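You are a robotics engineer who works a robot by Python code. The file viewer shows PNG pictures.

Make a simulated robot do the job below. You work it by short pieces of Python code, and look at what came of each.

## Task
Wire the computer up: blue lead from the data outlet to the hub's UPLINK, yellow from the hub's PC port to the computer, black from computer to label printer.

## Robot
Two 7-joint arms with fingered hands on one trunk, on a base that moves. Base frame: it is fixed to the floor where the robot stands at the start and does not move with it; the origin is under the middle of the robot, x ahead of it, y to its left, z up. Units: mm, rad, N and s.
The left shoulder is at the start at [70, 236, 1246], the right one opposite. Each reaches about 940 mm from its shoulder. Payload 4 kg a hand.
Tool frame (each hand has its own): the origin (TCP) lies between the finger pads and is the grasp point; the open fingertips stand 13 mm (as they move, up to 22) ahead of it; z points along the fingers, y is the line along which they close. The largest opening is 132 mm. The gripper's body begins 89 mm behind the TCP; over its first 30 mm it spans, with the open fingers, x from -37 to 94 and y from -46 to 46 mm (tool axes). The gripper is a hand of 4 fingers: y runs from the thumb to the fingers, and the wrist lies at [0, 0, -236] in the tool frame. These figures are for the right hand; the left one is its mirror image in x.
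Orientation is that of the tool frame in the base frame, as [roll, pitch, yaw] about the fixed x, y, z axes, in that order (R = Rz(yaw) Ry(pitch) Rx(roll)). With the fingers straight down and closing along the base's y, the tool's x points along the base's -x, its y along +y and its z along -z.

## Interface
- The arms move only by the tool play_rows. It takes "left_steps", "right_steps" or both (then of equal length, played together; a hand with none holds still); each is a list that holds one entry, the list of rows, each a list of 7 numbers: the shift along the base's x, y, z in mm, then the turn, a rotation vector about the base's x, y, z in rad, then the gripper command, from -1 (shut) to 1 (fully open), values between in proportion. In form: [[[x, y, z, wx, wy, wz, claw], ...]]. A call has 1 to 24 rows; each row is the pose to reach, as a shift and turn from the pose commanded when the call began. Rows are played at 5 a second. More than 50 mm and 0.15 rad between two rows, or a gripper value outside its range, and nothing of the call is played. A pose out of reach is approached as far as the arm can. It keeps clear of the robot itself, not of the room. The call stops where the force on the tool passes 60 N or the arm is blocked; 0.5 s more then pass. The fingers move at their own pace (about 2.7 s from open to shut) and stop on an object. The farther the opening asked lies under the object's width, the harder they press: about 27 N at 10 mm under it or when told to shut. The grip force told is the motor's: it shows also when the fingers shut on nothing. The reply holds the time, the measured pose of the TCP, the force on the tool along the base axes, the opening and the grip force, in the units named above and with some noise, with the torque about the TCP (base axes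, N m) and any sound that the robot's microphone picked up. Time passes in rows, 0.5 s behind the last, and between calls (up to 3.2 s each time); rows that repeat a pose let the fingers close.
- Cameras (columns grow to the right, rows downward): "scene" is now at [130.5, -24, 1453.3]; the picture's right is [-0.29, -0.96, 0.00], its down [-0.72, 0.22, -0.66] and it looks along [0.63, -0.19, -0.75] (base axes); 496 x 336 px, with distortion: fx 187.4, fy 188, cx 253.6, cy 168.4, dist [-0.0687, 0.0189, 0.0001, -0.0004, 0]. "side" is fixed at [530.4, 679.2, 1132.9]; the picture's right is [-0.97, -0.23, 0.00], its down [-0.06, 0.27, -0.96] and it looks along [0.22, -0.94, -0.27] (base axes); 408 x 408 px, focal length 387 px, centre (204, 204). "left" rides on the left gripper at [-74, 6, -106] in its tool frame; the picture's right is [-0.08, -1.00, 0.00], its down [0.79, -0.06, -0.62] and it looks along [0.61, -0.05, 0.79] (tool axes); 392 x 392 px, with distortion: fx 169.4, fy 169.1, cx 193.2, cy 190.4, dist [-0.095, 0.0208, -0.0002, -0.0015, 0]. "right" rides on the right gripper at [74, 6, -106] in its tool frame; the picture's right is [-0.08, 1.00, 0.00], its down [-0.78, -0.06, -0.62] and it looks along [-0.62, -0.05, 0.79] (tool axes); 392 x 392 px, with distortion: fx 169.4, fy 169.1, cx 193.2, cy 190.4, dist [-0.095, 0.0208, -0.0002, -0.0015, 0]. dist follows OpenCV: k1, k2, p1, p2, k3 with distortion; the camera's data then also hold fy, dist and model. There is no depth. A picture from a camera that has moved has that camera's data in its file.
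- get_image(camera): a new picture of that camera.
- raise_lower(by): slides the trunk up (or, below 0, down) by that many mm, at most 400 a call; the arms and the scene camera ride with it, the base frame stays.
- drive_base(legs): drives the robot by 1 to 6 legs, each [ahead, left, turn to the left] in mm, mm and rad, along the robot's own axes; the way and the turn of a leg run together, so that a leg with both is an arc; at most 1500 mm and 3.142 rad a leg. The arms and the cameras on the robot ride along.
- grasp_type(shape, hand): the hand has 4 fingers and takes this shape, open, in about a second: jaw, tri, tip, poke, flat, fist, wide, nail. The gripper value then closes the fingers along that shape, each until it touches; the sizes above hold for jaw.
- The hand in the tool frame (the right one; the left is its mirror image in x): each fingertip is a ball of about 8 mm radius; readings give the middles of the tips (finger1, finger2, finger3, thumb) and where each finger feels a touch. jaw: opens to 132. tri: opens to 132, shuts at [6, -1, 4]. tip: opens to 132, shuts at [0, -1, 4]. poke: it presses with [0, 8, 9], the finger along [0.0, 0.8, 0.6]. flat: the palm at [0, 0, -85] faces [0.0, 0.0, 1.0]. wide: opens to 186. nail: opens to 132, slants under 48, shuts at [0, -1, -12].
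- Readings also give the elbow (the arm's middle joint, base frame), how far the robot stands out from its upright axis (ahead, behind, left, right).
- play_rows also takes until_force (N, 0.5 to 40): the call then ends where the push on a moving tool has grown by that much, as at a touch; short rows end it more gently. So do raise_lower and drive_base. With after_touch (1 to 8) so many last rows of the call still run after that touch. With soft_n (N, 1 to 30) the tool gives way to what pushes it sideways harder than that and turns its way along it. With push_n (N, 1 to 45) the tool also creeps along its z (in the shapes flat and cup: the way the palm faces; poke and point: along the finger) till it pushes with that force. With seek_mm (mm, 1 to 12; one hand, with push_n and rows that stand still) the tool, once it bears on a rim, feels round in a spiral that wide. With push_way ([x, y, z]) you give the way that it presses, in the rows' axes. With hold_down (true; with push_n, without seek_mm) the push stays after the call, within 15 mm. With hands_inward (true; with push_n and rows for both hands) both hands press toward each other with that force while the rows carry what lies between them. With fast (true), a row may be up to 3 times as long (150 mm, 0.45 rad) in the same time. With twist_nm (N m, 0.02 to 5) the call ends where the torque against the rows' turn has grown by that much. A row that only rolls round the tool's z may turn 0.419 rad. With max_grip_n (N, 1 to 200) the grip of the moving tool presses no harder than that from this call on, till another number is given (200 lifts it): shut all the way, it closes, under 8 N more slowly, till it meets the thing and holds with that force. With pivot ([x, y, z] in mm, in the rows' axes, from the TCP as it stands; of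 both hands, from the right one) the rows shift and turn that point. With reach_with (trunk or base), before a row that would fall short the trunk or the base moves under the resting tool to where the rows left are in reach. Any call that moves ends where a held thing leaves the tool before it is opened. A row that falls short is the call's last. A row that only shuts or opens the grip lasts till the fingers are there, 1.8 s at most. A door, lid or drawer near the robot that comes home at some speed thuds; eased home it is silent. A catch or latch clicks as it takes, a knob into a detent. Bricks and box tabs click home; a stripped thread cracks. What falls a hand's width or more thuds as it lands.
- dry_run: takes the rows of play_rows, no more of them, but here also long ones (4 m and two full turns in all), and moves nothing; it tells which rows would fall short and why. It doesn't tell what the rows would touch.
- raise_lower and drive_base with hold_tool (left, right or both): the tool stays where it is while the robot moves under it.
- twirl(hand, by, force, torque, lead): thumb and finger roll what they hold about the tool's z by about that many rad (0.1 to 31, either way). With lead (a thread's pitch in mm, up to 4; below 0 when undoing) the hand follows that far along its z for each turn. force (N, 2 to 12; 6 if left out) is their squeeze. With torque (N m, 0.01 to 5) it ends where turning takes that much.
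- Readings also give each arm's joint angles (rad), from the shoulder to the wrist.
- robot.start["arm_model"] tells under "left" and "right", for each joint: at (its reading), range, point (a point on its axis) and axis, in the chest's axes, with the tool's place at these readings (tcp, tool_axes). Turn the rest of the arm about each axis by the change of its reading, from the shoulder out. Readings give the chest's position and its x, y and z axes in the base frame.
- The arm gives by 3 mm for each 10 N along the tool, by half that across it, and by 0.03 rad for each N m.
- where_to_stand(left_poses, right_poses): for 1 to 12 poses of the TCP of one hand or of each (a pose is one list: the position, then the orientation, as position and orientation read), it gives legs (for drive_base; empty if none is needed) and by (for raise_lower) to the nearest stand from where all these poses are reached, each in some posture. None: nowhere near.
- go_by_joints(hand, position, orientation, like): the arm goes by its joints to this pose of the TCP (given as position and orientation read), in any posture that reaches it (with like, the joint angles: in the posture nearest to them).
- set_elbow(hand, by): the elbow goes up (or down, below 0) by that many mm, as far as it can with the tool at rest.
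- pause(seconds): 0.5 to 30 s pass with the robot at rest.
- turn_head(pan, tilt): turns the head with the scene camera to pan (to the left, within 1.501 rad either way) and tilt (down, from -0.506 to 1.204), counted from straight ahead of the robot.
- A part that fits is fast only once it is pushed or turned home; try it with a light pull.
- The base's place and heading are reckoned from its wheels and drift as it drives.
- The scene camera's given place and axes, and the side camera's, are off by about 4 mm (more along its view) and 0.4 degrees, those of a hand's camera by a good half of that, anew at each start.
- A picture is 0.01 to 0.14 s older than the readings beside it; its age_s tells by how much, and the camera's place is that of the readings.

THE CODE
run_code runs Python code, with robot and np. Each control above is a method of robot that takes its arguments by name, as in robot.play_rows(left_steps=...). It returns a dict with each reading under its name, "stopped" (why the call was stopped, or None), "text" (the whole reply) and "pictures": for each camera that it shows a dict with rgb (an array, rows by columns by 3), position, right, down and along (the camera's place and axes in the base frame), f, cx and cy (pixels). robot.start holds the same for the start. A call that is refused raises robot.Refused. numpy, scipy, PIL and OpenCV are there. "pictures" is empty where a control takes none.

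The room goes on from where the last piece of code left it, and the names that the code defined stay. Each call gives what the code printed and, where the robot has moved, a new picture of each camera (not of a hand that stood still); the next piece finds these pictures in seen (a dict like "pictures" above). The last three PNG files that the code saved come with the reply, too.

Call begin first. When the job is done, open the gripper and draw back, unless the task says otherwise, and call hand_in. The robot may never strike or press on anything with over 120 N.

Request:
begin()

```text
The code runs in /workdir/runs/start0.
clock: 0.0
left_position: [542.5, 135.6, 1045.3]
left_orientation: [-3.141, -0.003, -3.14]
left_wrist_force: [-0.1, -0.2, -0.2]
left_ft_torque: [0.02, -0.01, 0.03]
left_finger_gap: 131.6
left_grasp_force: 0.0
left_shape: jaw
left_fingertips: [[-23.1, 74.2, 4.5], [-0.1, 74.2, 4.8], [23.0, 74.0, 5.1], [0.4, -76.0, 4.1]]
left_joint angles: [2.007, 0.469, -1.847, 1.674, -1.461, 0.375, -1.97]
left_elbow: [368.0, 364.5, 1373.4]
right_position: [404.9, -270.4, 1106.1]
right_orientation: [3.14, -0.001, 3.14]
right_wrist_force: [0.1, -0.1, 0.3]
right_ft_torque: [-0.03, -0.02, 0.01]
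right_finger_gap: 131.7
right_grasp_force: 0.0
right_shape: jaw
right_fingertips: [[22.7, 73.5, 5.1], [0.0, 74.1, 5.1], [-23.3, 73.4, 4.8], [1.1, -75.1, 4.3]]
right_joint angles: [-0.307, 2.417, 0.572, 2.271, -1.054, 0.644, 1.26]
right_elbow: [176.4, -453.7, 1498.6]
trunk travel left (down, up): [-725.0, 215.0]
robot x, y, heading: [2.4, -2.0, 0.001]
stands out: [643.0, 288.0, 440.0, 535.0]
chest position: [4.2, -1.0, 1244.8]
chest axes: [[1.0, 0.0, -0.0033], [0.0, 1.0, 0.0005], [0.0033, -0.0005, 1.0]]
head pan, tilt: [-0.298, 0.845]
at 0 s; pictures: scene, right, left, side
```

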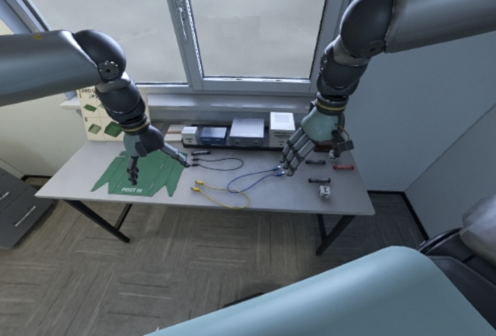

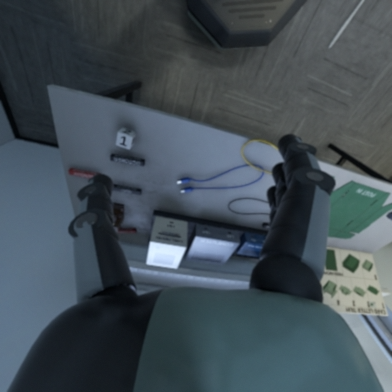

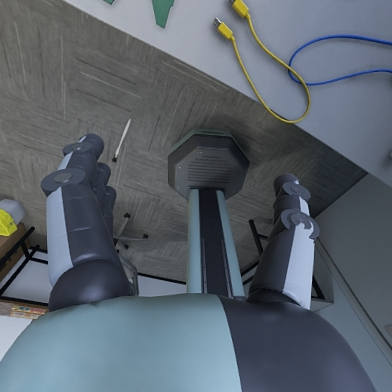

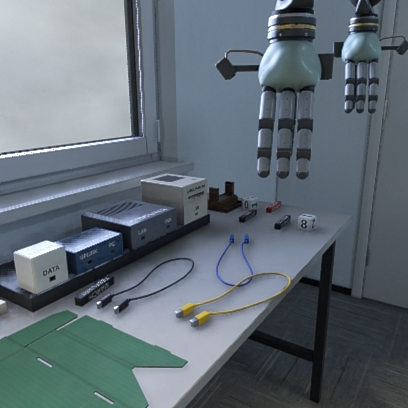

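```python
import numpy as np, cv2
from PIL import Image
print(robot.start.keys())
for k,p in robot.start['pictures'].items():
    print(k,{a:(b if a!='rgb' else b.shape) for a,b in p.items()})
print(robot.start['arm_model'])
def up(p,name,box=None,s=3):
    im=p['rgb']
    if box: im=im[box[1]:box[3],box[0]:box[2]]
    im=cv2.resize(im,None,fx=s,fy=s,interpolation=cv2.INTER_CUBIC)
    Image.fromarray(im).save(name)
P=robot.start['pictures']
up(P['side'],'a.png',(0,150,340,350),4)
up(P['scene'],'b.png',(150,90,380,230),6)
up(P['right'],'c.png',(60,110,300,290),5)
```

```text
dict_keys(['stopped', 'text', 'clock', 'left_position', 'left_orientation', 'left_wrist_force', 'left_ft_torque', 'left_finger_gap', 'left_grasp_force', 'left_shape', 'left_fingertips', 'left_joint angles', 'left_elbow', 'right_position', 'right_orientation', 'right_wrist_force', 'right_ft_torque', 'right_finger_gap', 'right_grasp_force', 'right_shape', 'right_fingertips', 'right_joint angles', 'right_elbow', 'trunk travel left (down, up)', 'robot x, y, heading', 'stands out', 'chest position', 'chest axes', 'head pan, tilt', 'pictures', 'arm_model'])
scene {'position': array([ 130.5,  -24. , 1453.3]), 'right': array([-2.933e-01, -9.560e-01,  5.000e-04]), 'down': array([-0.7167,  0.2196, -0.6619]), 'along': array([ 0.6327, -0.1945, -0.7496]), 'f': 187.4, 'cx': 253.6, 'cy': 168.4, 'fy': 188.0, 'dist': array([-0.0687,  0.0189,  0.0001, -0.0004,  0.    ]), 'model': 'radial', 'age_s': 0.036, 'rgb': (336, 496, 3)}
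right {'position': array([ 332.2, -263.4, 1209.8]), 'right': array([7.910e-02, 9.968e-01, 9.000e-04]), 'down': array([ 0.7854, -0.0628,  0.6158]), 'along': array([ 0.6139, -0.048 , -0.7878]), 'f': 169.4, 'cx': 193.2, 'cy': 190.4, 'fy': 169.1, 'dist': array([-0.095 ,  0.0208, -0.0002, -0.0015,  0.    ]), 'model': 'radial', 'age_s': 0.014, 'rgb': (392, 392, 3)}
left {'position': array([ 617.1,  142.6, 1153.3]), 'right': array([ 0.079 , -0.9969, -0.0013]), 'down': array([-0.7835, -0.0628,  0.6182]), 'along': array([-0.6163, -0.0478, -0.786 ]), 'f': 169.4, 'cx': 193.2, 'cy': 190.4, 'fy': 169.1, 'dist': array([-0.095 ,  0.0208, -0.0002, -0.0015,  0.    ]), 'model': 'radial', 'age_s': 0.019, 'rgb': (392, 392, 3)}
side {'position': array([ 530.4,  679.2, 1132.9]), 'right': array([-0.9742, -0.2256,  0.    ]), 'down': array([-0.0617,  0.2663, -0.9619]), 'along': array([ 0.217 , -0.9371, -0.2734]), 'f': 387.4, 'cx': 204.0, 'cy': 204.0, 'age_s': 0.063, 'rgb': (408, 408, 3)}
{'left': {'at': [2.00678, 0.46949, -1.84673, 1.67342, -1.46102, 0.3749, -1.97048], 'range': [[-1.15192, 2.96706], [-0.40143, 2.56563], [-2.56563, 2.56563], [0.03491, 2.51327], [-1.46608, 1.46608], [-2.00713, 2.00713], [-3.00197, 3.00197]], 'point': [[65.9, 162.9, 0.4], [65.9, 236.1, 0.4], [150.0, 283.3, 39.9], [362.3, 366.4, 130.1], [508.1, 125.7, 113.9], [535.0, 136.9, 41.0], [535.3, 136.8, -14.0]], 'axis': [[0.0, -1.0, 0.0005], [-0.4252, 0.0004, 0.9051], [-0.8071, -0.4527, -0.3789], [0.2975, 0.2425, -0.9234], [-0.8551, -0.3624, -0.3707], [-0.3894, 0.9211, -0.0023], [-0.0053, 0.0002, 1.0]], 'slides': [False, False, False, False, False, False, False], 'tcp': [536.2, 136.8, -195.4], 'tool_axes': [[-1.0, -0.0004, -0.0053], [-0.0004, 1.0, -0.0002], [0.0053, -0.0002, -1.0]]}, 'right': {'at': [-0.30718, 2.41815, 0.57282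, 2.2712, -1.05488, 0.6449, 1.26048], 'range': [[-1.15192, 2.96706], [-0.40143, 2.56563], [-2.56563, 2.56563], [0.03491, 2.51327], [-1.46608, 1.46608], [-2.00713, 2.00713], [-3.00197, 3.00197]], 'point': [[65.9, -161.6, 0.6], [65.9, -234.9, 0.6], [89.3, -303.8, 75.2], [172.4, -452.0, 252.0], [350.4, -253.1, 161.2], [395.7, -267.6, 98.8], [396.0, -267.7, 43.8]], 'axis': [[0.0, -1.0, 0.0005], [-0.9542, 0.0001, 0.2992], [0.2243, -0.6616, 0.7155], [-0.3507, 0.6302, 0.6927], [0.7575, -0.244, 0.6056], [0.306, 0.952, 0.0009], [0.0056, -0.0009, -1.0]], 'slides': [False, False, False, False, False, False, False], 'tcp': [397.0, -267.8, -137.6], 'tool_axes': [[-1.0, 0.0008, -0.0056], [0.0008, 1.0, -0.0009], [0.0056, -0.0009, -1.0]]}}
at 0 s; pictures: a.png, b.png, c.png
```

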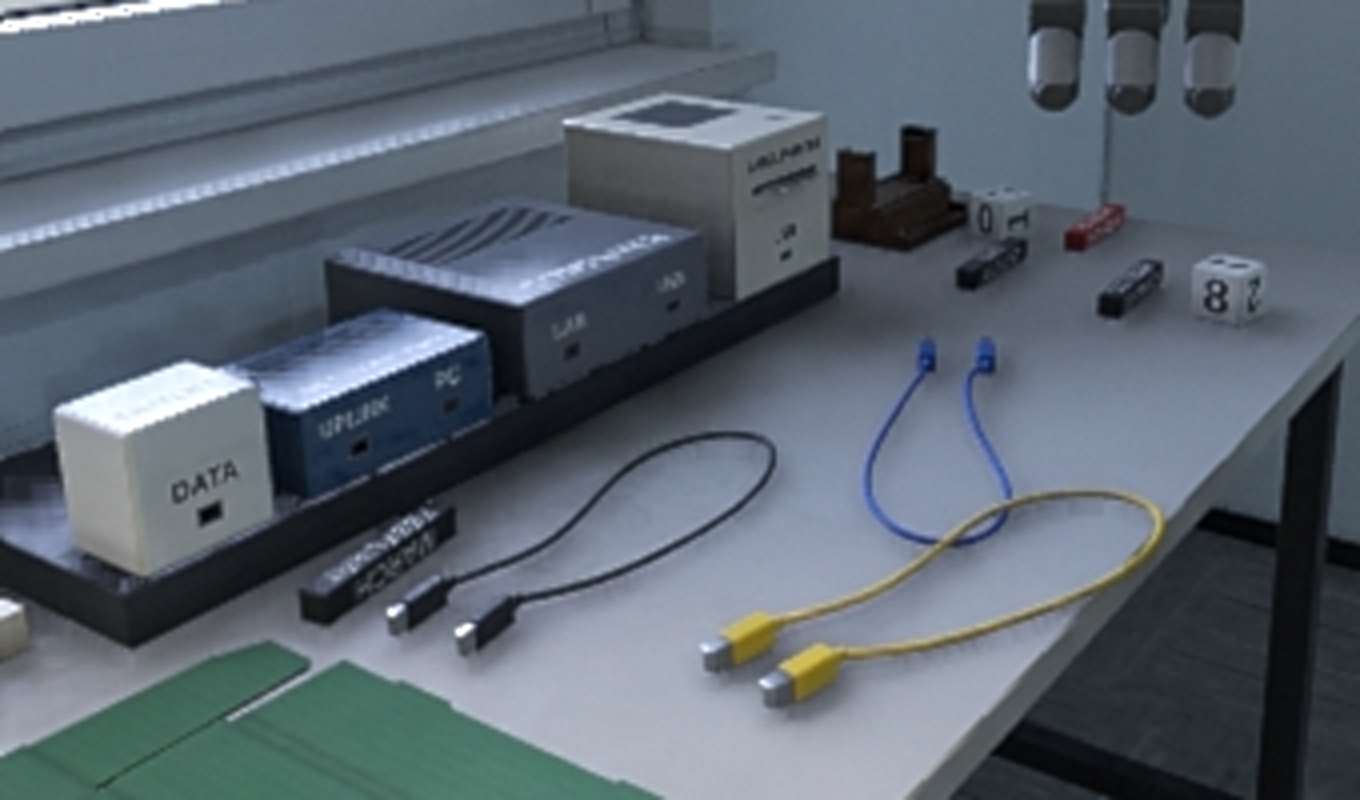

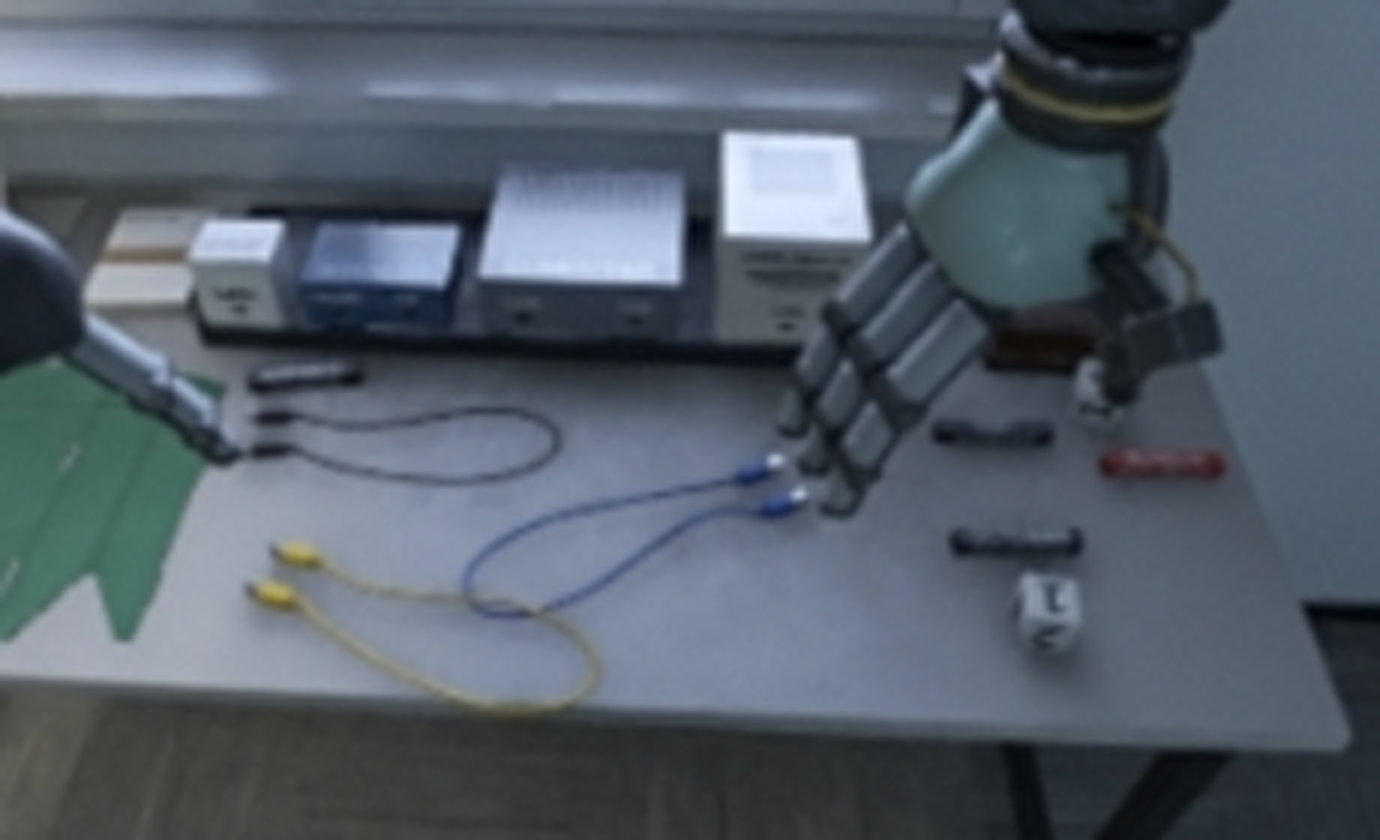

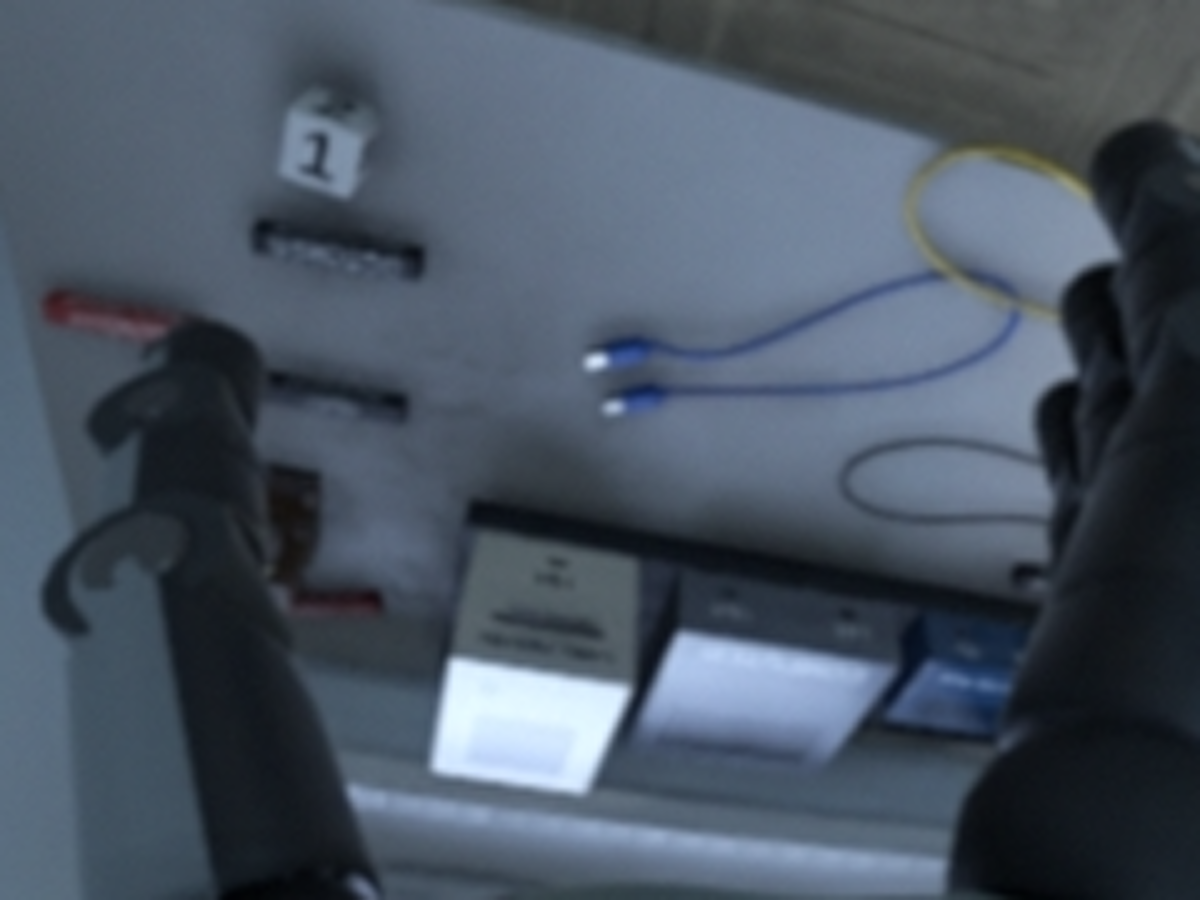

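```python
from scipy.spatial.transform import Rotation as Rot
np.set_printoptions(precision=2,suppress=True,linewidth=150)
def Kd(p):
    K=np.array([[p['f'],0,p['cx']],[0,p.get('fy',p['f']),p['cy']],[0,0,1.]])
    return K,np.array(p.get('dist',np.zeros(5)),float)
def Rc(p):
    R=np.array([p['right'],p['down'],p['along']]).T
    U,_,V=np.linalg.svd(R); return U@V
def ray(p,u,v):
    K,d=Kd(p)
    x=cv2.undistortPointsIter(np.array([[[u,v]]],float),K,d,None,None,(3,100,1e-9))[0,0]
    r=Rc(p)@np.array([x[0],x[1],1.]); return np.array(p['position'],float),r/np.linalg.norm(r)
def proj(p,X):
    K,d=Kd(p); X=np.atleast_2d(np.array(X,float))
    Y=(X-p['position'])@Rc(p)
    return cv2.projectPoints(Y,np.zeros(3),np.zeros(3),K,d)[0][:,0].squeeze()
def tri(*obs):
    A=np.zeros((3,3));b=np.zeros(3);rs=[]
    for p,u,v in obs:
        o,r=ray(p,u,v);M=np.eye(3)-np.outer(r,r);A+=M;b+=M@o;rs.append((o,M))
    X=np.linalg.solve(A,b)
    return X,np.array([np.linalg.norm(M@(X-o)) for o,M in rs])
def onz(p,u,v,z):
    o,r=ray(p,u,v);return o+r*(z-o[2])/r[2]
S=lambda x,y:(P['side'],x/4-.375,150+y/4-.375)
C=lambda x,y:(P['scene'],150+x/6-.42,90+y/6-.42)
Rr=lambda x,y:(P['right'],60+x/5-.4,110+y/5-.4)
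for n,o in dict(data=(S(209,513),C(241,310)),pc=(S(451,406),C(408,314)),lan=(S(571,350),C(525,317),Rr(848,616)),usb=(S(673,305),C(636,320),Rr(733,596)),prn=(S(786,255),C(788,326),Rr(558,563)),
 y1=(S(750,636),C(298,555)),y2=(S(812,668),C(275,596)),k1=(S(428,594),C(275,416)),k2=(S(495,620),C(268,451)),b1=(S(927,355),C(752,472),Rr(645,398)),b2=(S(986,356),C(778,507),Rr(632,352)),
 prn_tl=(S(731,152),C(722,238),Rr(633,683)),prn_tr=(S(828,114),C(869,241),Rr(449,657))).items():
    print(n,*tri(*o))
up(P['left'],'a.png',(190,0,392,140),6)
```

```text
data [974.43  79.08 791.6 ] [2.99 2.99]
pc [917.52 -64.98 794.87] [4.12 4.12]
lan [ 883.84 -163.94  793.15] [2.16 4.6  2.45]
usb [ 847.68 -255.04  795.44] [2.86 5.29 2.52]
prn [ 801.58 -381.78  794.71] [2.31 5.41 3.1 ]
y1 [708.32  64.53 753.23] [4.79 4.79]
y2 [673.73  85.74 754.03] [4.57 4.57]
k1 [868.04  66.74 754.62] [3.22 3.22]
k2 [829.3   76.83 752.06] [4.04 4.04]
b1 [ 683.65 -305.99  754.49] [2.69 5.1  2.47]
b2 [ 643.58 -311.49  755.11] [2.42 3.94 1.53]
prn_tl [ 826.13 -324.62  884.36] [2.11 5.74 3.74]
prn_tr [ 782.45 -437.9   889.13] [1.55 5.89 4.5 ]
at 0 s; pictures: a.png
```

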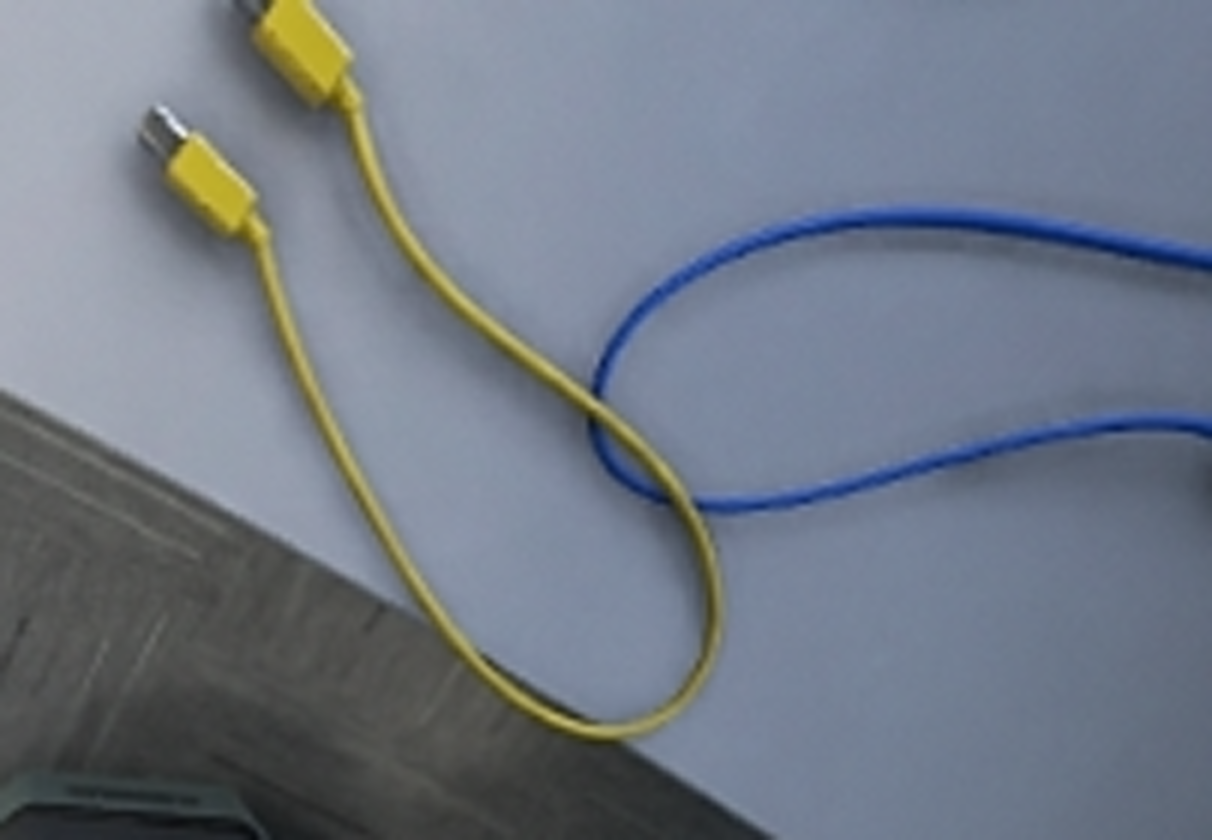

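```python
def ortho(p,z,c,yaw,w,h,s=1.5,name=None,grid=50):
    # picture: up = direction yaw, centre c
    a=np.array([np.cos(yaw),np.sin(yaw),0]);l=np.array([-np.sin(yaw),np.cos(yaw),0])
    uu,vv=np.meshgrid(np.arange(int(w*s)),np.arange(int(h*s)))
    X=np.array([c[0],c[1],z])+(-(uu/s-w/2))[...,None]*l+(-(vv/s-h/2))[...,None]*a
    m=proj(p,X.reshape(-1,3)).reshape(uu.shape+(2,)).astype(np.float32)
    im=cv2.remap(p['rgb'],m[...,0],m[...,1],cv2.INTER_CUBIC)
    if grid:
        for g in np.arange(-(w//2//grid)*grid,w/2,grid):
            x=int((w/2-g)*s);cv2.line(im,(x,0),(x,8),(255,0,0),1);cv2.putText(im,'%d'%g,(x-10,20),0,.4,(255,0,0))
        for g in np.arange(-(h//2//grid)*grid,h/2,grid):
            y=int((h/2-g)*s);cv2.line(im,(0,y),(8,y),(255,0,0),1);cv2.putText(im,'%d'%g,(10,y+4),0,.4,(255,0,0))
    if name: Image.fromarray(im).save(name)
    return im
ortho(P['scene'],750,(750,-150),-0.359,1100,700,1.2,'a.png');
ortho(P['side'],750,(750,-150),-0.359,1100,700,1.2,'b.png');
for uv in [(36,196),(150,203.5),(300,212),(374,214)]:
    X=onz(P['scene'],*uv,747);print(X, X[:2]@[np.cos(-.359),np.sin(-.359)],X[:2]@[-np.sin(-.359),np.cos(-.359)])
for uv in [(320,256),(128,241),(115,227),(330,235)]:
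    X=onz(P['scene'],*uv,0);print(X, X[:2]@[np.cos(-.359),np.sin(-.359)],X[:2]@[-np.sin(-.359),np.cos(-.359)])
```

```text
[861.27 820.23 747.  ] 518.1868019039895 1070.5406005398377
[663.88 288.3  747.  ] 520.2685776198231 503.1720644136164
[ 436.65 -322.25  747.  ] 522.0313542633261 -148.29510256646378
[ 330.54 -620.93  747.  ] 527.6242966175005 -465.21111232383765
[ 382.63 -619.7     0.  ] 575.9650290703756 -445.76125659137796
[917.33 774.49   0.  ] 586.7412589270502 1047.4084838066667
[1073.79  897.25   -0.  ] 690.0982274181138 1217.310388847563
[ 500.72 -777.86    0.  ] 742.0938874258339 -552.3490756563103
at 0 s; pictures: a.png, b.png
```

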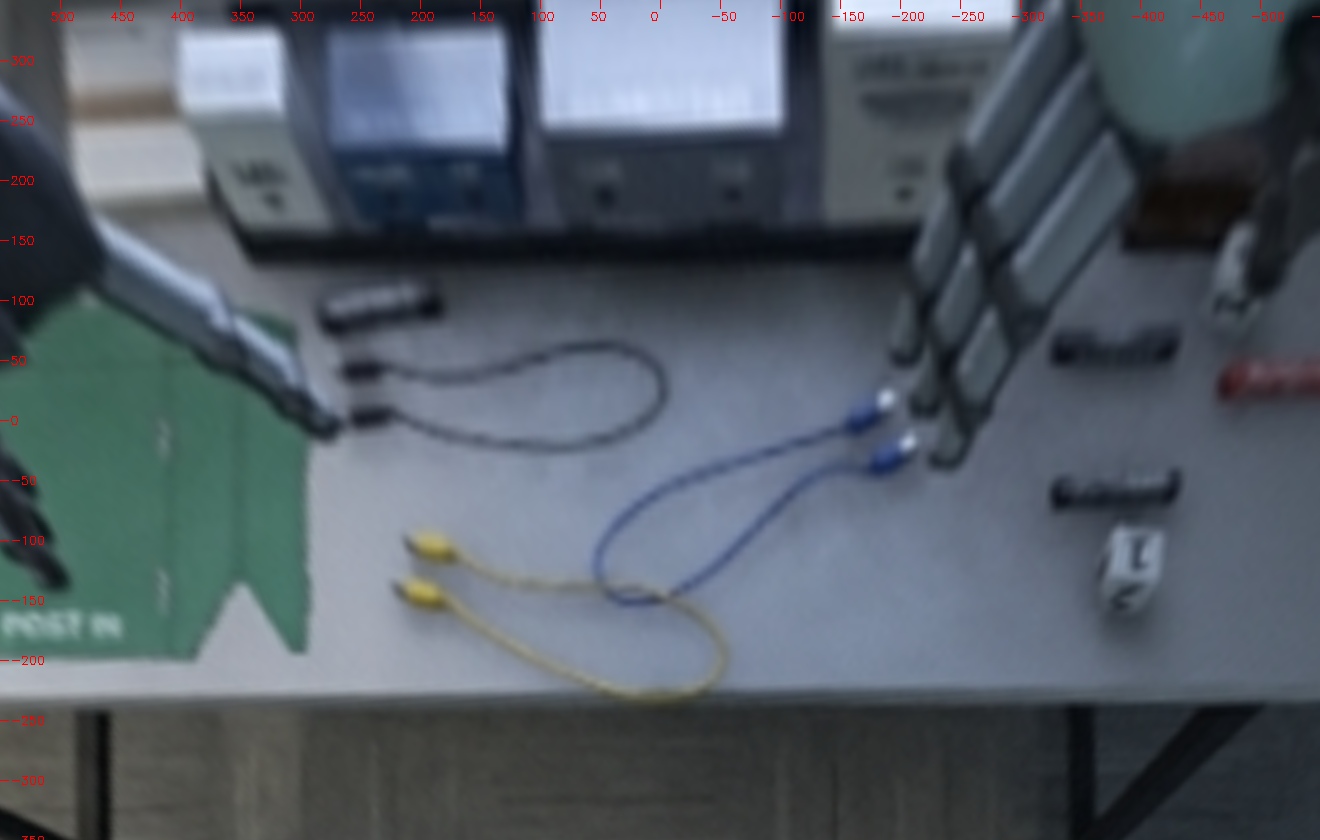

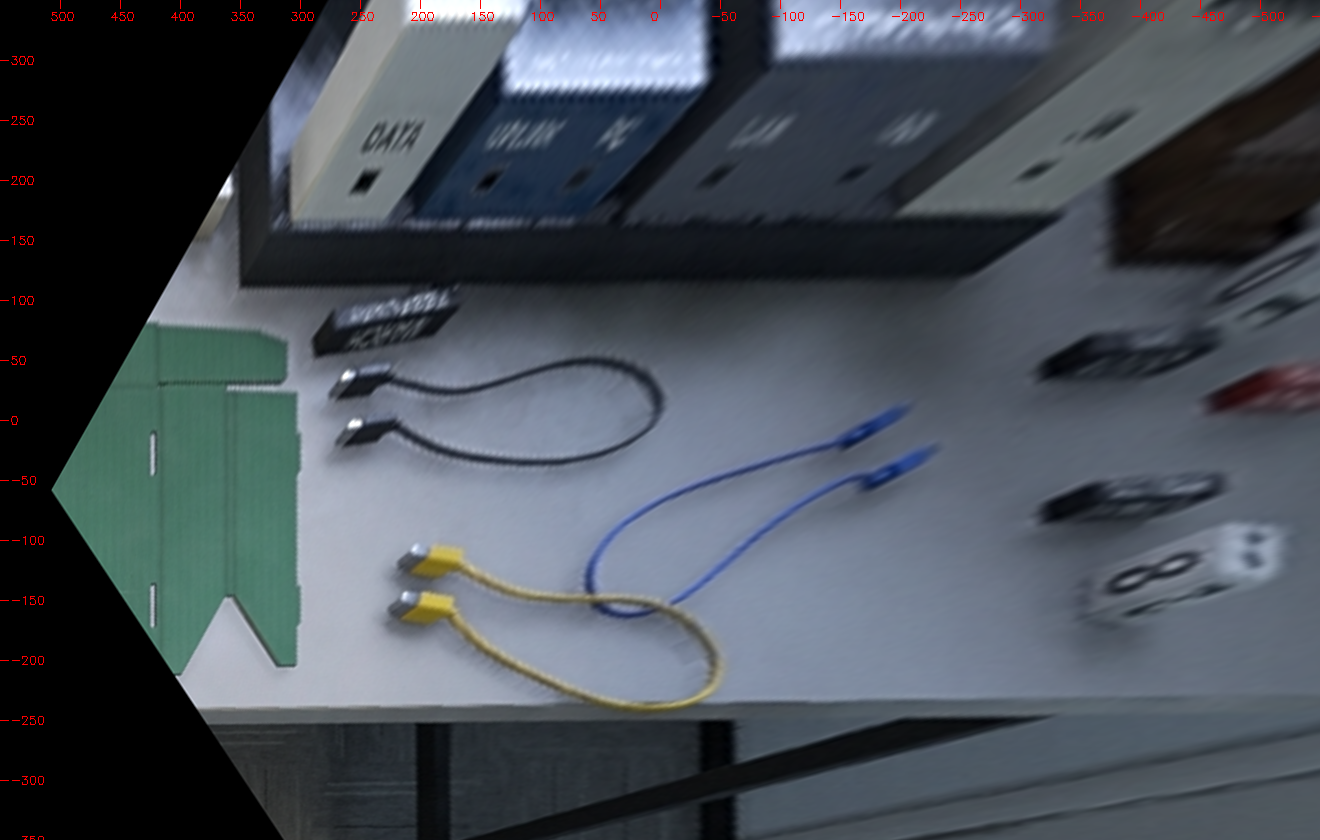

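```python
YAW=-0.357
A=np.array([np.cos(YAW),np.sin(YAW),0]);L=np.array([-np.sin(YAW),np.cos(YAW),0]);Z=np.array([0,0,1.])
RT=np.array([A,L,Z]).T
T=lambda X:np.array(X)@RT   # base->table
B=lambda X:RT@np.array(X,float)
for uv in [(130,119),(114,161),(168,160),(250,160),(205,130)]:
    print(onz(P['left'],*uv,0),T(onz(P['left'],*uv,0)))
up(P['left'],'a.png',None,3);up(P['scene'],'b.png',None,3)
```

```text
[282.05 538.33   0.  ] [ 76.14 602.96   0.  ]
[-46.13 708.65   0.  ] [-290.87  647.85    0.  ]
[ -8.24 287.1    0.  ] [-108.05  266.11    0.  ]
[  44.41 -339.38    0.  ] [ 160.21 -302.46    0.  ]
[243.2  33.4   0. ] [216.2  116.28   0.  ]
at 0 s; pictures: a.png, b.png
```

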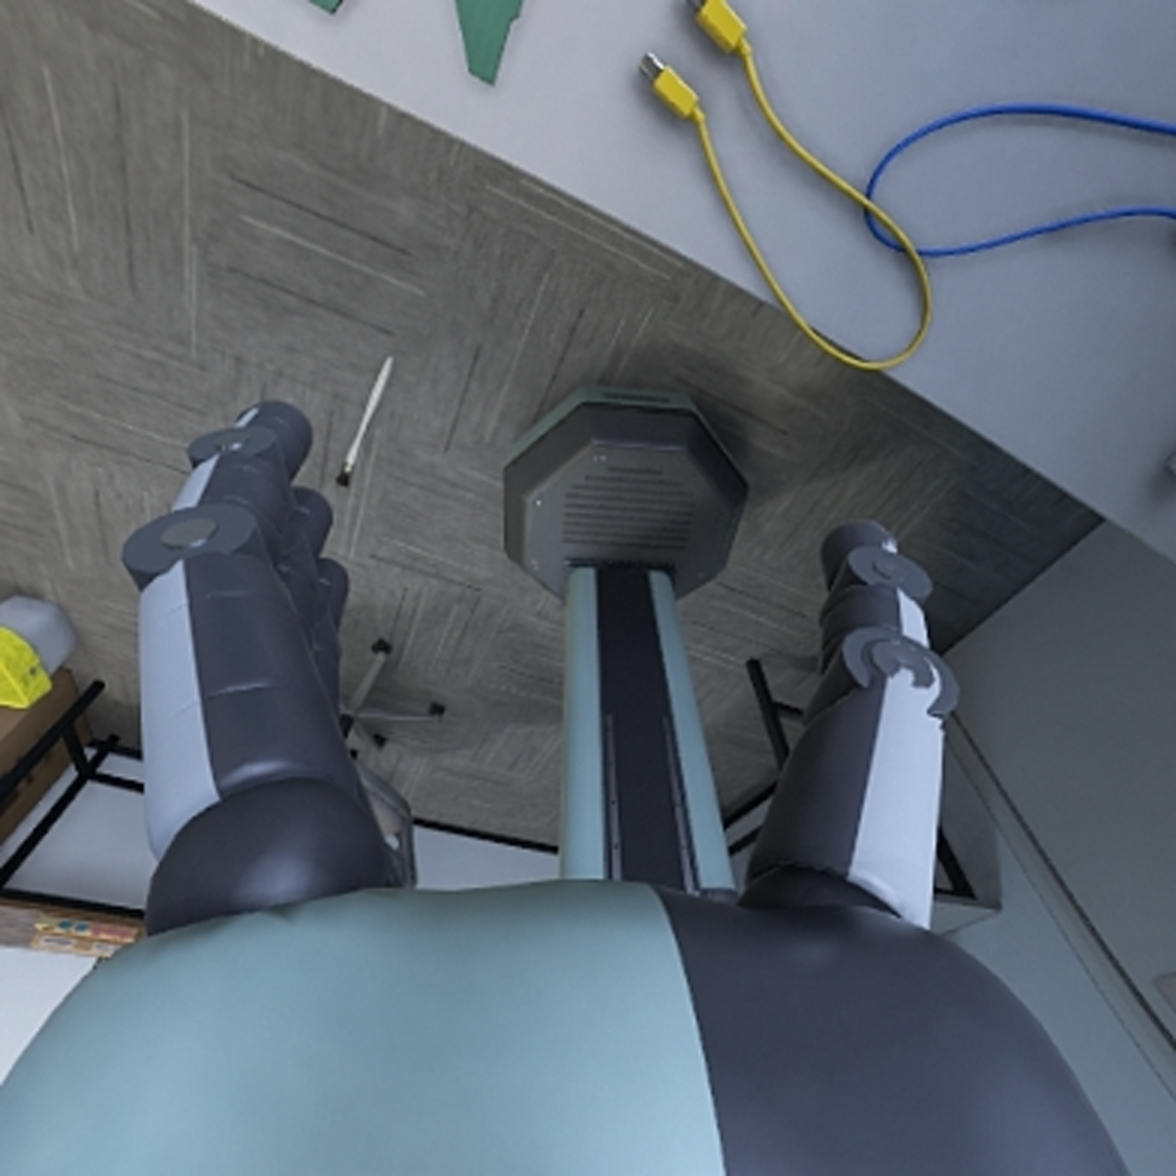

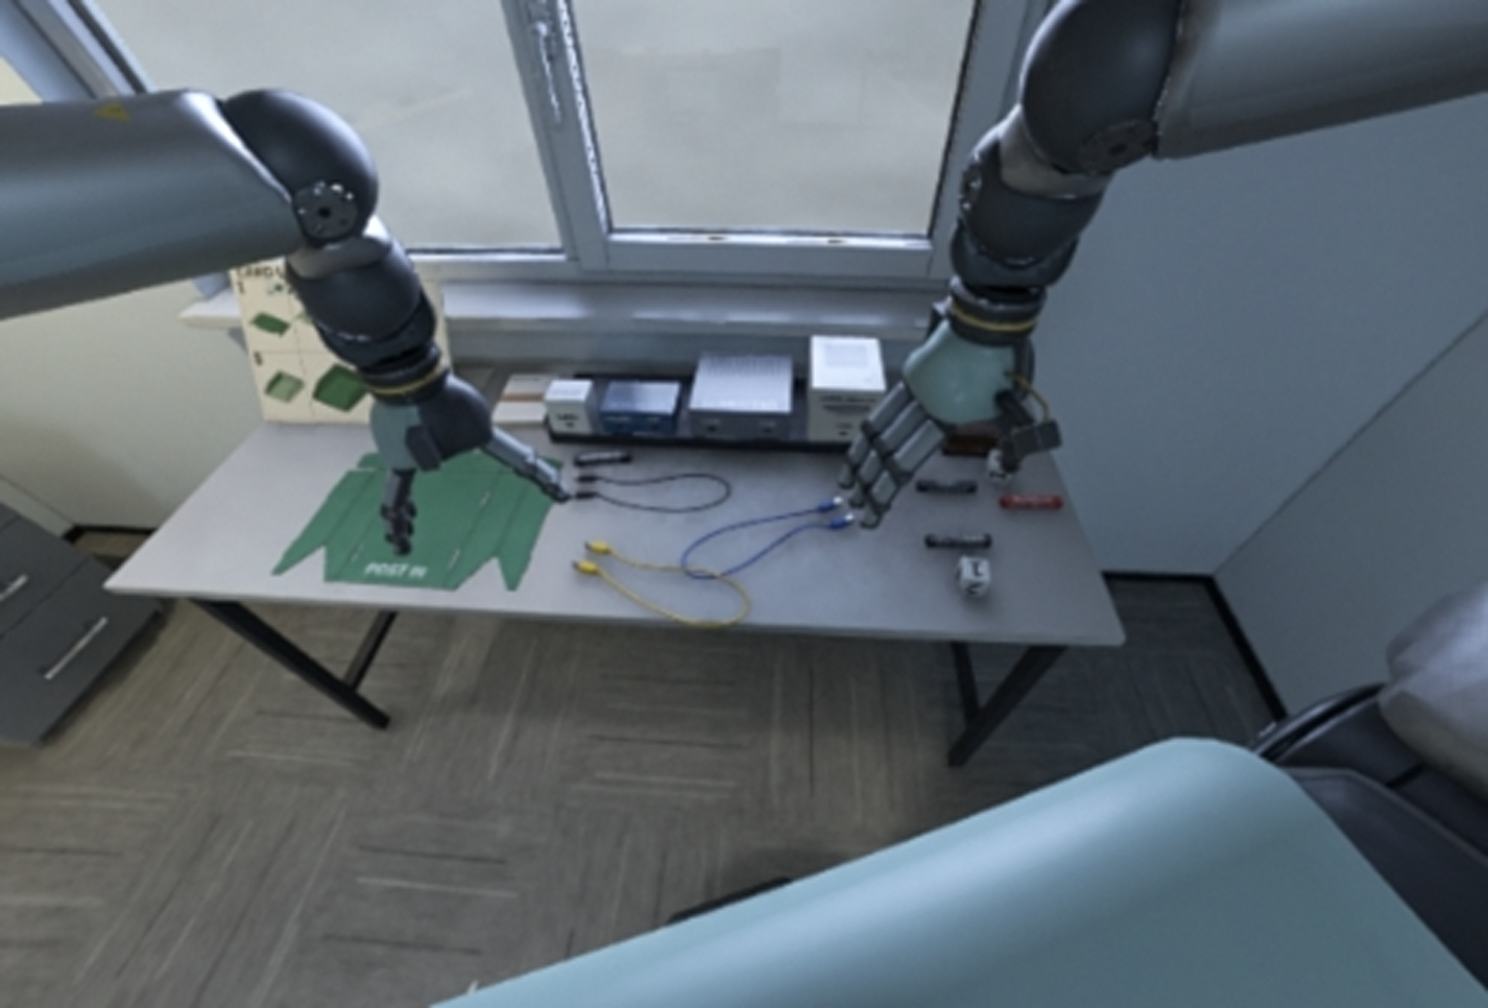

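```python
r=robot.drive_base(legs=[[0,0,YAW],[220,150,0]]);print(r['text'])
r=robot.turn_head(pan=0,tilt=0.9);print(r['text'])
```

```text
clock: 3.6
left_position: [819.0, 6.3, 1046.2]
left_orientation: [3.138, -0.001, 2.787]
left_wrist_force: [0.1, -0.5, 0.2]
left_ft_torque: [-0.02, 0.01, 0.0]
left_finger_gap: 131.6
left_grasp_force: 0.0
left_shape: jaw
left_fingertips: [[-23.1, 74.2, 4.5], [-0.1, 74.2, 4.8], [23.0, 74.0, 5.1], [0.4, -76.0, 4.1]]
left_joint angles: [2.007, 0.469, -1.847, 1.674, -1.463, 0.375, -1.97]
left_elbow: [738.1, 280.4, 1374.7]
right_position: [547.6, -326.0, 1103.9]
right_orientation: [3.141, -0.001, 2.783]
right_wrist_force: [0.3, -0.5, 0.1]
right_ft_torque: [-0.02, 0.01, -0.01]
right_finger_gap: 131.7
right_grasp_force: 0.0
right_shape: jaw
right_fingertips: [[22.7, 73.5, 5.1], [0.0, 74.1, 5.1], [-23.3, 73.4, 4.8], [1.1, -75.1, 4.3]]
right_joint angles: [-0.307, 2.419, 0.572, 2.271, -1.054, 0.646, 1.26]
right_elbow: [270.3, -417.4, 1496.8]
trunk travel left (down, up): [-725.0, 215.0]
robot x, y, heading: [265.7, 68.7, -0.354]
stands out: [643.0, 288.0, 440.0, 534.0]
chest position: [266.8, 64.8, 1245.4]
chest axes: [[0.9372, -0.3488, -0.0035], [0.3488, 0.9372, 0.0004], [0.0031, -0.0015, 1.0]]
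head pan, tilt: [-0.298, 0.845]
clock: 4.8
left_position: [818.9, 6.1, 1046.2]
left_orientation: [3.138, -0.001, 2.787]
left_wrist_force: [0.0, 0.8, 0.4]
left_ft_torque: [0.0, -0.03, 0.01]
left_finger_gap: 131.6
left_grasp_force: 0.0
left_shape: jaw
left_fingertips: [[-23.1, 74.2, 4.5], [-0.1, 74.2, 4.8], [23.0, 74.0, 5.1], [0.4, -76.0, 4.1]]
left_joint angles: [2.007, 0.469, -1.847, 1.672, -1.461, 0.375, -1.97]
left_elbow: [738.1, 280.4, 1374.7]
right_position: [547.4, -326.2, 1103.8]
right_orientation: [3.141, -0.001, 2.783]
right_wrist_force: [0.2, 0.0, -0.2]
right_ft_torque: [-0.01, 0.02, -0.01]
right_finger_gap: 131.7
right_grasp_force: 0.0
right_shape: jaw
right_fingertips: [[22.7, 73.5, 5.1], [0.0, 74.1, 5.1], [-23.3, 73.4, 4.8], [1.1, -75.1, 4.3]]
right_joint angles: [-0.307, 2.419, 0.572, 2.271, -1.054, 0.646, 1.26]
right_elbow: [270.3, -417.4, 1496.8]
trunk travel left (down, up): [-725.0, 215.0]
robot x, y, heading: [265.6, 68.7, -0.354]
stands out: [644.0, 288.0, 440.0, 534.0]
chest position: [266.4, 64.7, 1245.4]
chest axes: [[0.9371, -0.3489, -0.0033], [0.3489, 0.9371, 0.0005], [0.0029, -0.0016, 1.0]]
head pan, tilt: [0.002, 0.901]
at 5 s; pictures: scene, right, left, side
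```

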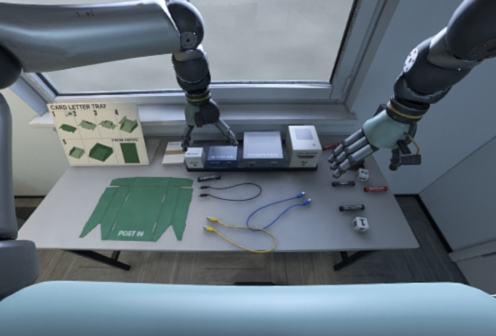

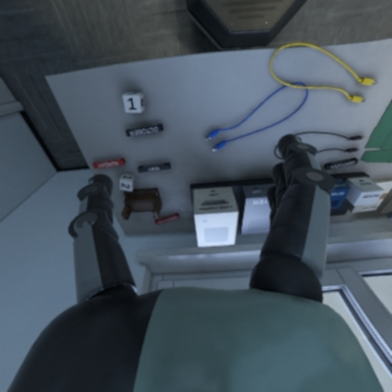

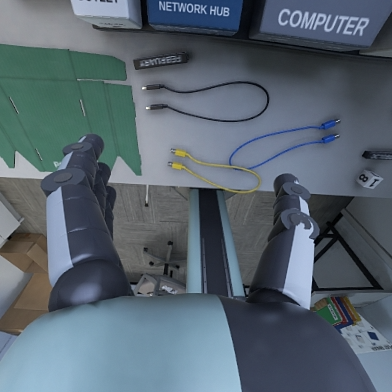

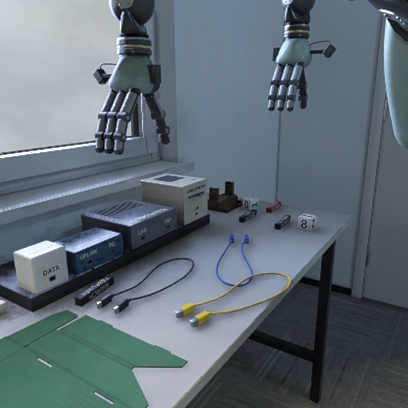

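```python
ST={'r':r}; GR={'left':1.0,'right':1.0}
def keep(r):
    ST['r']=r; return r
def pose(h):
    r=ST['r']; return np.array(r[h+'_position'],float),Rot.from_euler('xyz',r[h+'_orientation']).as_matrix()
def ori(h,psi,th,roll=0):
    F=np.cos(psi)*A+np.sin(psi)*L
    z=-np.cos(th)*Z+np.sin(th)*F; x=np.cos(th)*F+np.sin(th)*Z
    if h=='right': x=-x
    R=np.array([x,np.cross(z,x),z]).T
    return Rot.from_rotvec(F*roll).as_matrix()@R
def mkrows(h,p,R,g=None,step=30,astep=0.12,nmin=1,rv=None):
    p0,R0=pose(h); g=GR[h] if g is None else g
    d=np.zeros(3) if p is None else np.array(p)-p0
    w=np.zeros(3) if R is None else Rot.from_matrix(R@R0.T).as_rotvec()
    if rv is not None: w=np.array(rv,float)
    n=int(max(nmin,np.ceil(np.linalg.norm(d)/step),np.ceil(np.linalg.norm(w)/astep)))
    return [list(map(float,np.r_[d*k/n,w*k/n,g])) for k in range(1,n+1)]
def brief(h,r=None):
    r=r or ST['r'];p,R=pose(h)
    zt=T(R[:,2]); y=T(R[:,1])*(1 if h=='right' else -1)
    psi=np.arctan2(-y[0],y[1]);F=np.array([np.cos(psi),np.sin(psi),0])
    print(h,'T',T(p),'psi %.3f th %.3f roll %.3f'%(psi,np.arctan2(zt@F,-zt[2]),np.arcsin(y[2])),'F',T(r[h+'_wrist_force']),'gap',r[h+'_finger_gap'],'grip',r[h+'_grasp_force'],'stop',r['stopped'],'t',r['clock'])
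    ex=[l for l in r['text'].split('\n') if not l.startswith(('left_','right_','clock','trunk tr','robot x','stands out','chest','head pan'))]
    if ex: print('   ',ex)
def play(h,rows,quiet=False,**kw):
    r=keep(robot.play_rows(**{h+'_steps':[rows]},**kw)); GR[h]=rows[-1][6]
    if not quiet: brief(h)
    return r
def go(h,pT=None,R=None,g=None,step=30,astep=0.12,hold=0,rv=None,quiet=False,**kw):
    p=None if pT is None else B(pT)
    rows=mkrows(h,p,R,g,step,astep,rv=rv)
    while len(rows)+hold>24:
        r=play(h,rows[:20],quiet=True,**kw)
        if r['stopped']: brief(h);return r
        if rv is not None: rv=np.array(rv)-rows[19][3:6]
        rows=mkrows(h,p,R,g,step,astep,rv=rv)
    return play(h,rows+[rows[-1]]*hold,quiet=quiet,**kw)
def rel(h,dT,g=None,step=30,hold=0,**kw):
    g=GR[h] if g is None else g
    d=B(dT);n=int(max(1,np.ceil(np.linalg.norm(d)/step)))
    rows=[list(map(float,np.r_[d*k/n,0,0,0,g])) for k in range(1,n+1)]
    return play(h,rows+[rows[-1]]*hold,**kw)
def dry(h,pT,R):
    rows=mkrows(h,B(pT),R,step=100,astep=.3)
    print(robot.dry_run(**{h+'_steps':[rows]})['text'])
def J(h): print(h,ST['r'][h+'_joint angles'],'elbow',T(ST['r'][h+'_elbow']))
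def snap(c):
    return robot.get_image(camera=c)['pictures'][c]
brief('left');brief('right')
go('left',[680,330,1030],None,rv=[0,0,1.6]);J('left')
go('left',[680,330,1000],ori('left',0,0.0));J('left')
r=keep(robot.grasp_type(shape='tip',hand='left'));print(r['left_fingertips'])
```

```text
left T [ 765.14  291.89 1046.2 ] psi -3.139 th 0.001 roll -0.004 F [-0.28  0.75  0.4 ] gap 131.6 grip 0.0 stop None t 4.8
right T [ 626.88 -114.34 1103.8 ] psi -0.002 th -0.001 roll 0.001 F [ 0.19  0.07 -0.2 ] gap 131.7 grip 0.0 stop None t 4.8
left T [ 679.54  329.66 1030.7 ] psi -1.541 th 0.000 roll -0.003 F [-0.36 -0.46  0.2 ] gap 131.6 grip 0.1 stop None t 8.1
    ["left joints allow a turn about the tool's z of: [2.967, -3.142]"]
left [2.199, 0.644, -2.037, 2.093, -1.267, 0.393, -0.15] elbow [ 540.91  574.87 1404.8 ]
left T [681.8  329.33 998.8 ] psi 0.001 th -0.003 roll 0.005 F [-0.36 -0.46 -0.4 ] gap 131.6 grip 0.0 stop None t 11.2
    ["left joints allow a turn about the tool's z of: [4.538, -1.571]"]
left [2.101, 0.649, -2.018, 2.087, -1.274, 0.305, 1.391] elbow [ 554.14  580.02 1380.  ]
[[-23.1, 100.9, -11.2], [-0.1, 74.2, 4.8], [22.3, 100.9, -11.0], [0.4, -76.0, 4.1]]
at 12 s; pictures: scene, left, side
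```

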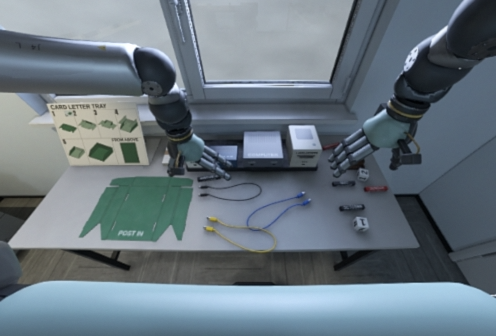

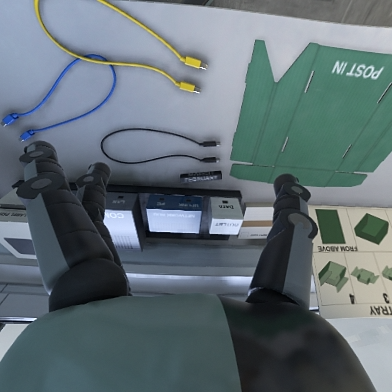

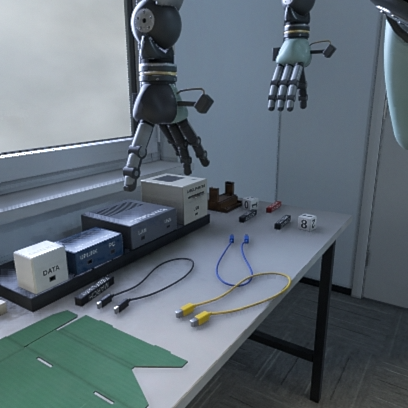

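```python
def grip(h,g,n=2,**kw):
    return play(h,[[0,0,0,0,0,0,float(g)]]*n,quiet=True,**kw)
for sh in ['tip','nail','tri']:
    keep(robot.grasp_type(shape=sh,hand='left'));GR['left']=1
    for g in [0,-0.4,-0.55,-0.7,-0.8,-0.9,-1]:
        r=grip('left',g,3);print(sh,g,r['left_finger_gap'],r['left_fingertips'])
    if sh!='tri':
        grip('left',-0.75,3)
        im=snap('left');sd=snap('side')
        a=cv2.resize(im['rgb'],None,fx=2,fy=2,interpolation=cv2.INTER_CUBIC)
        b=cv2.resize(sd['rgb'][40:236,80:250],None,fx=4,fy=4,interpolation=cv2.INTER_CUBIC)
        Image.fromarray(np.hstack([a,b])).save(sh+'.png')
```

```text
tip 0 67.2 [[-24.0, 98.9, -8.8], [-0.2, 41.5, 5.3], [23.0, 99.0, -9.6], [-0.3, -43.2, 4.3]]
tip -0.4 39.2 [[-23.1, 101.5, -11.4], [0.3, 28.2, 4.9], [22.9, 102.0, -11.7], [0.4, -28.5, 2.7]]
tip -0.55 30.4 [[-23.0, 101.3, -11.0], [-0.5, 22.8, 5.0], [22.9, 101.6, -11.4], [0.3, -25.2, 3.1]]
tip -0.7 19.8 [[-22.9, 100.3, -10.2], [-0.4, 17.9, 5.2], [23.3, 100.9, -9.7], [0.1, -18.9, 3.3]]
tip -0.8 14.1 [[-23.2, 98.8, -8.8], [0.0, 13.3, 5.1], [22.9, 99.5, -8.8], [0.5, -15.9, 3.3]]
tip -0.9 7.3 [[-23.3, 102.0, -12.1], [-0.1, 11.3, 5.2], [23.0, 100.4, -9.7], [0.4, -13.4, 2.9]]
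tip -1 0.0 [[-23.2, 94.0, -5.5], [0.1, 5.4, 4.1], [23.0, 91.8, -3.4], [0.3, -5.8, 2.4]]
nail 0 67.8 [[-23.3, 101.8, -11.7], [-0.3, 37.7, 0.3], [23.0, 103.5, -14.1], [-0.2, -42.3, 1.8]]
nail -0.4 39.3 [[-23.3, 101.8, -11.7], [-0.6, 27.6, -10.7], [23.3, 104.0, -13.3], [0.2, -30.1, -11.4]]
nail -0.55 28.4 [[-22.4, 101.0, -10.4], [0.1, 22.0, -10.3], [22.1, 100.2, -8.9], [0.5, -25.1, -12.9]]
nail -0.7 19.7 [[-22.4, 101.0, -10.4], [-0.9, 17.4, -10.8], [22.7, 103.6, -13.3], [0.4, -19.9, -13.0]]
nail -0.8 12.3 [[-22.7, 102.9, -12.4], [0.3, 13.1, -11.0], [23.1, 99.1, -8.9], [-0.2, -16.5, -11.5]]
nail -0.9 6.4 [[-23.3, 98.2, -9.0], [-0.8, 10.2, -11.6], [23.1, 99.1, -8.9], [-0.5, -12.9, -12.4]]
nail -1 0.0 [[-23.4, 93.7, -4.9], [0.8, 4.1, -12.6], [23.5, 91.8, -3.3], [0.3, -7.2, -13.7]]
tri 0 64.9 [[-22.9, 40.1, 5.2], [-0.1, 40.6, 6.9], [22.5, 101.0, -11.6], [-0.2, -41.3, 4.1]]
tri -0.4 39.2 [[-23.1, 27.5, 4.6], [-0.1, 26.9, 5.8], [23.8, 101.8, -11.7], [0.2, -29.1, 4.1]]
tri -0.55 29.4 [[-23.4, 22.7, 4.8], [0.0, 21.8, 5.3], [23.3, 99.4, -8.2], [0.1, -24.1, 3.3]]
tri -0.7 20.1 [[-22.3, 18.0, 5.1], [-0.2, 17.3, 5.4], [22.5, 103.0, -12.9], [0.2, -18.8, 2.8]]
tri -0.8 14.6 [[-23.3, 13.8, 4.9], [-0.3, 14.2, 5.1], [22.8, 100.3, -9.1], [0.2, -16.4, 3.0]]
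tri -0.9 5.1 [[-23.2, 11.2, 5.2], [0.2, 11.6, 5.2], [22.9, 101.9, -11.7], [0.2, -13.4, 3.6]]
tri -1 0.0 [[-22.9, -12.9, -4.2], [0.4, 10.0, 6.1], [23.2, 91.7, -3.6], [0.1, -1.0, 0.2]]
at 51 s; pictures: scene, left, side, tip.png, nail.png
```

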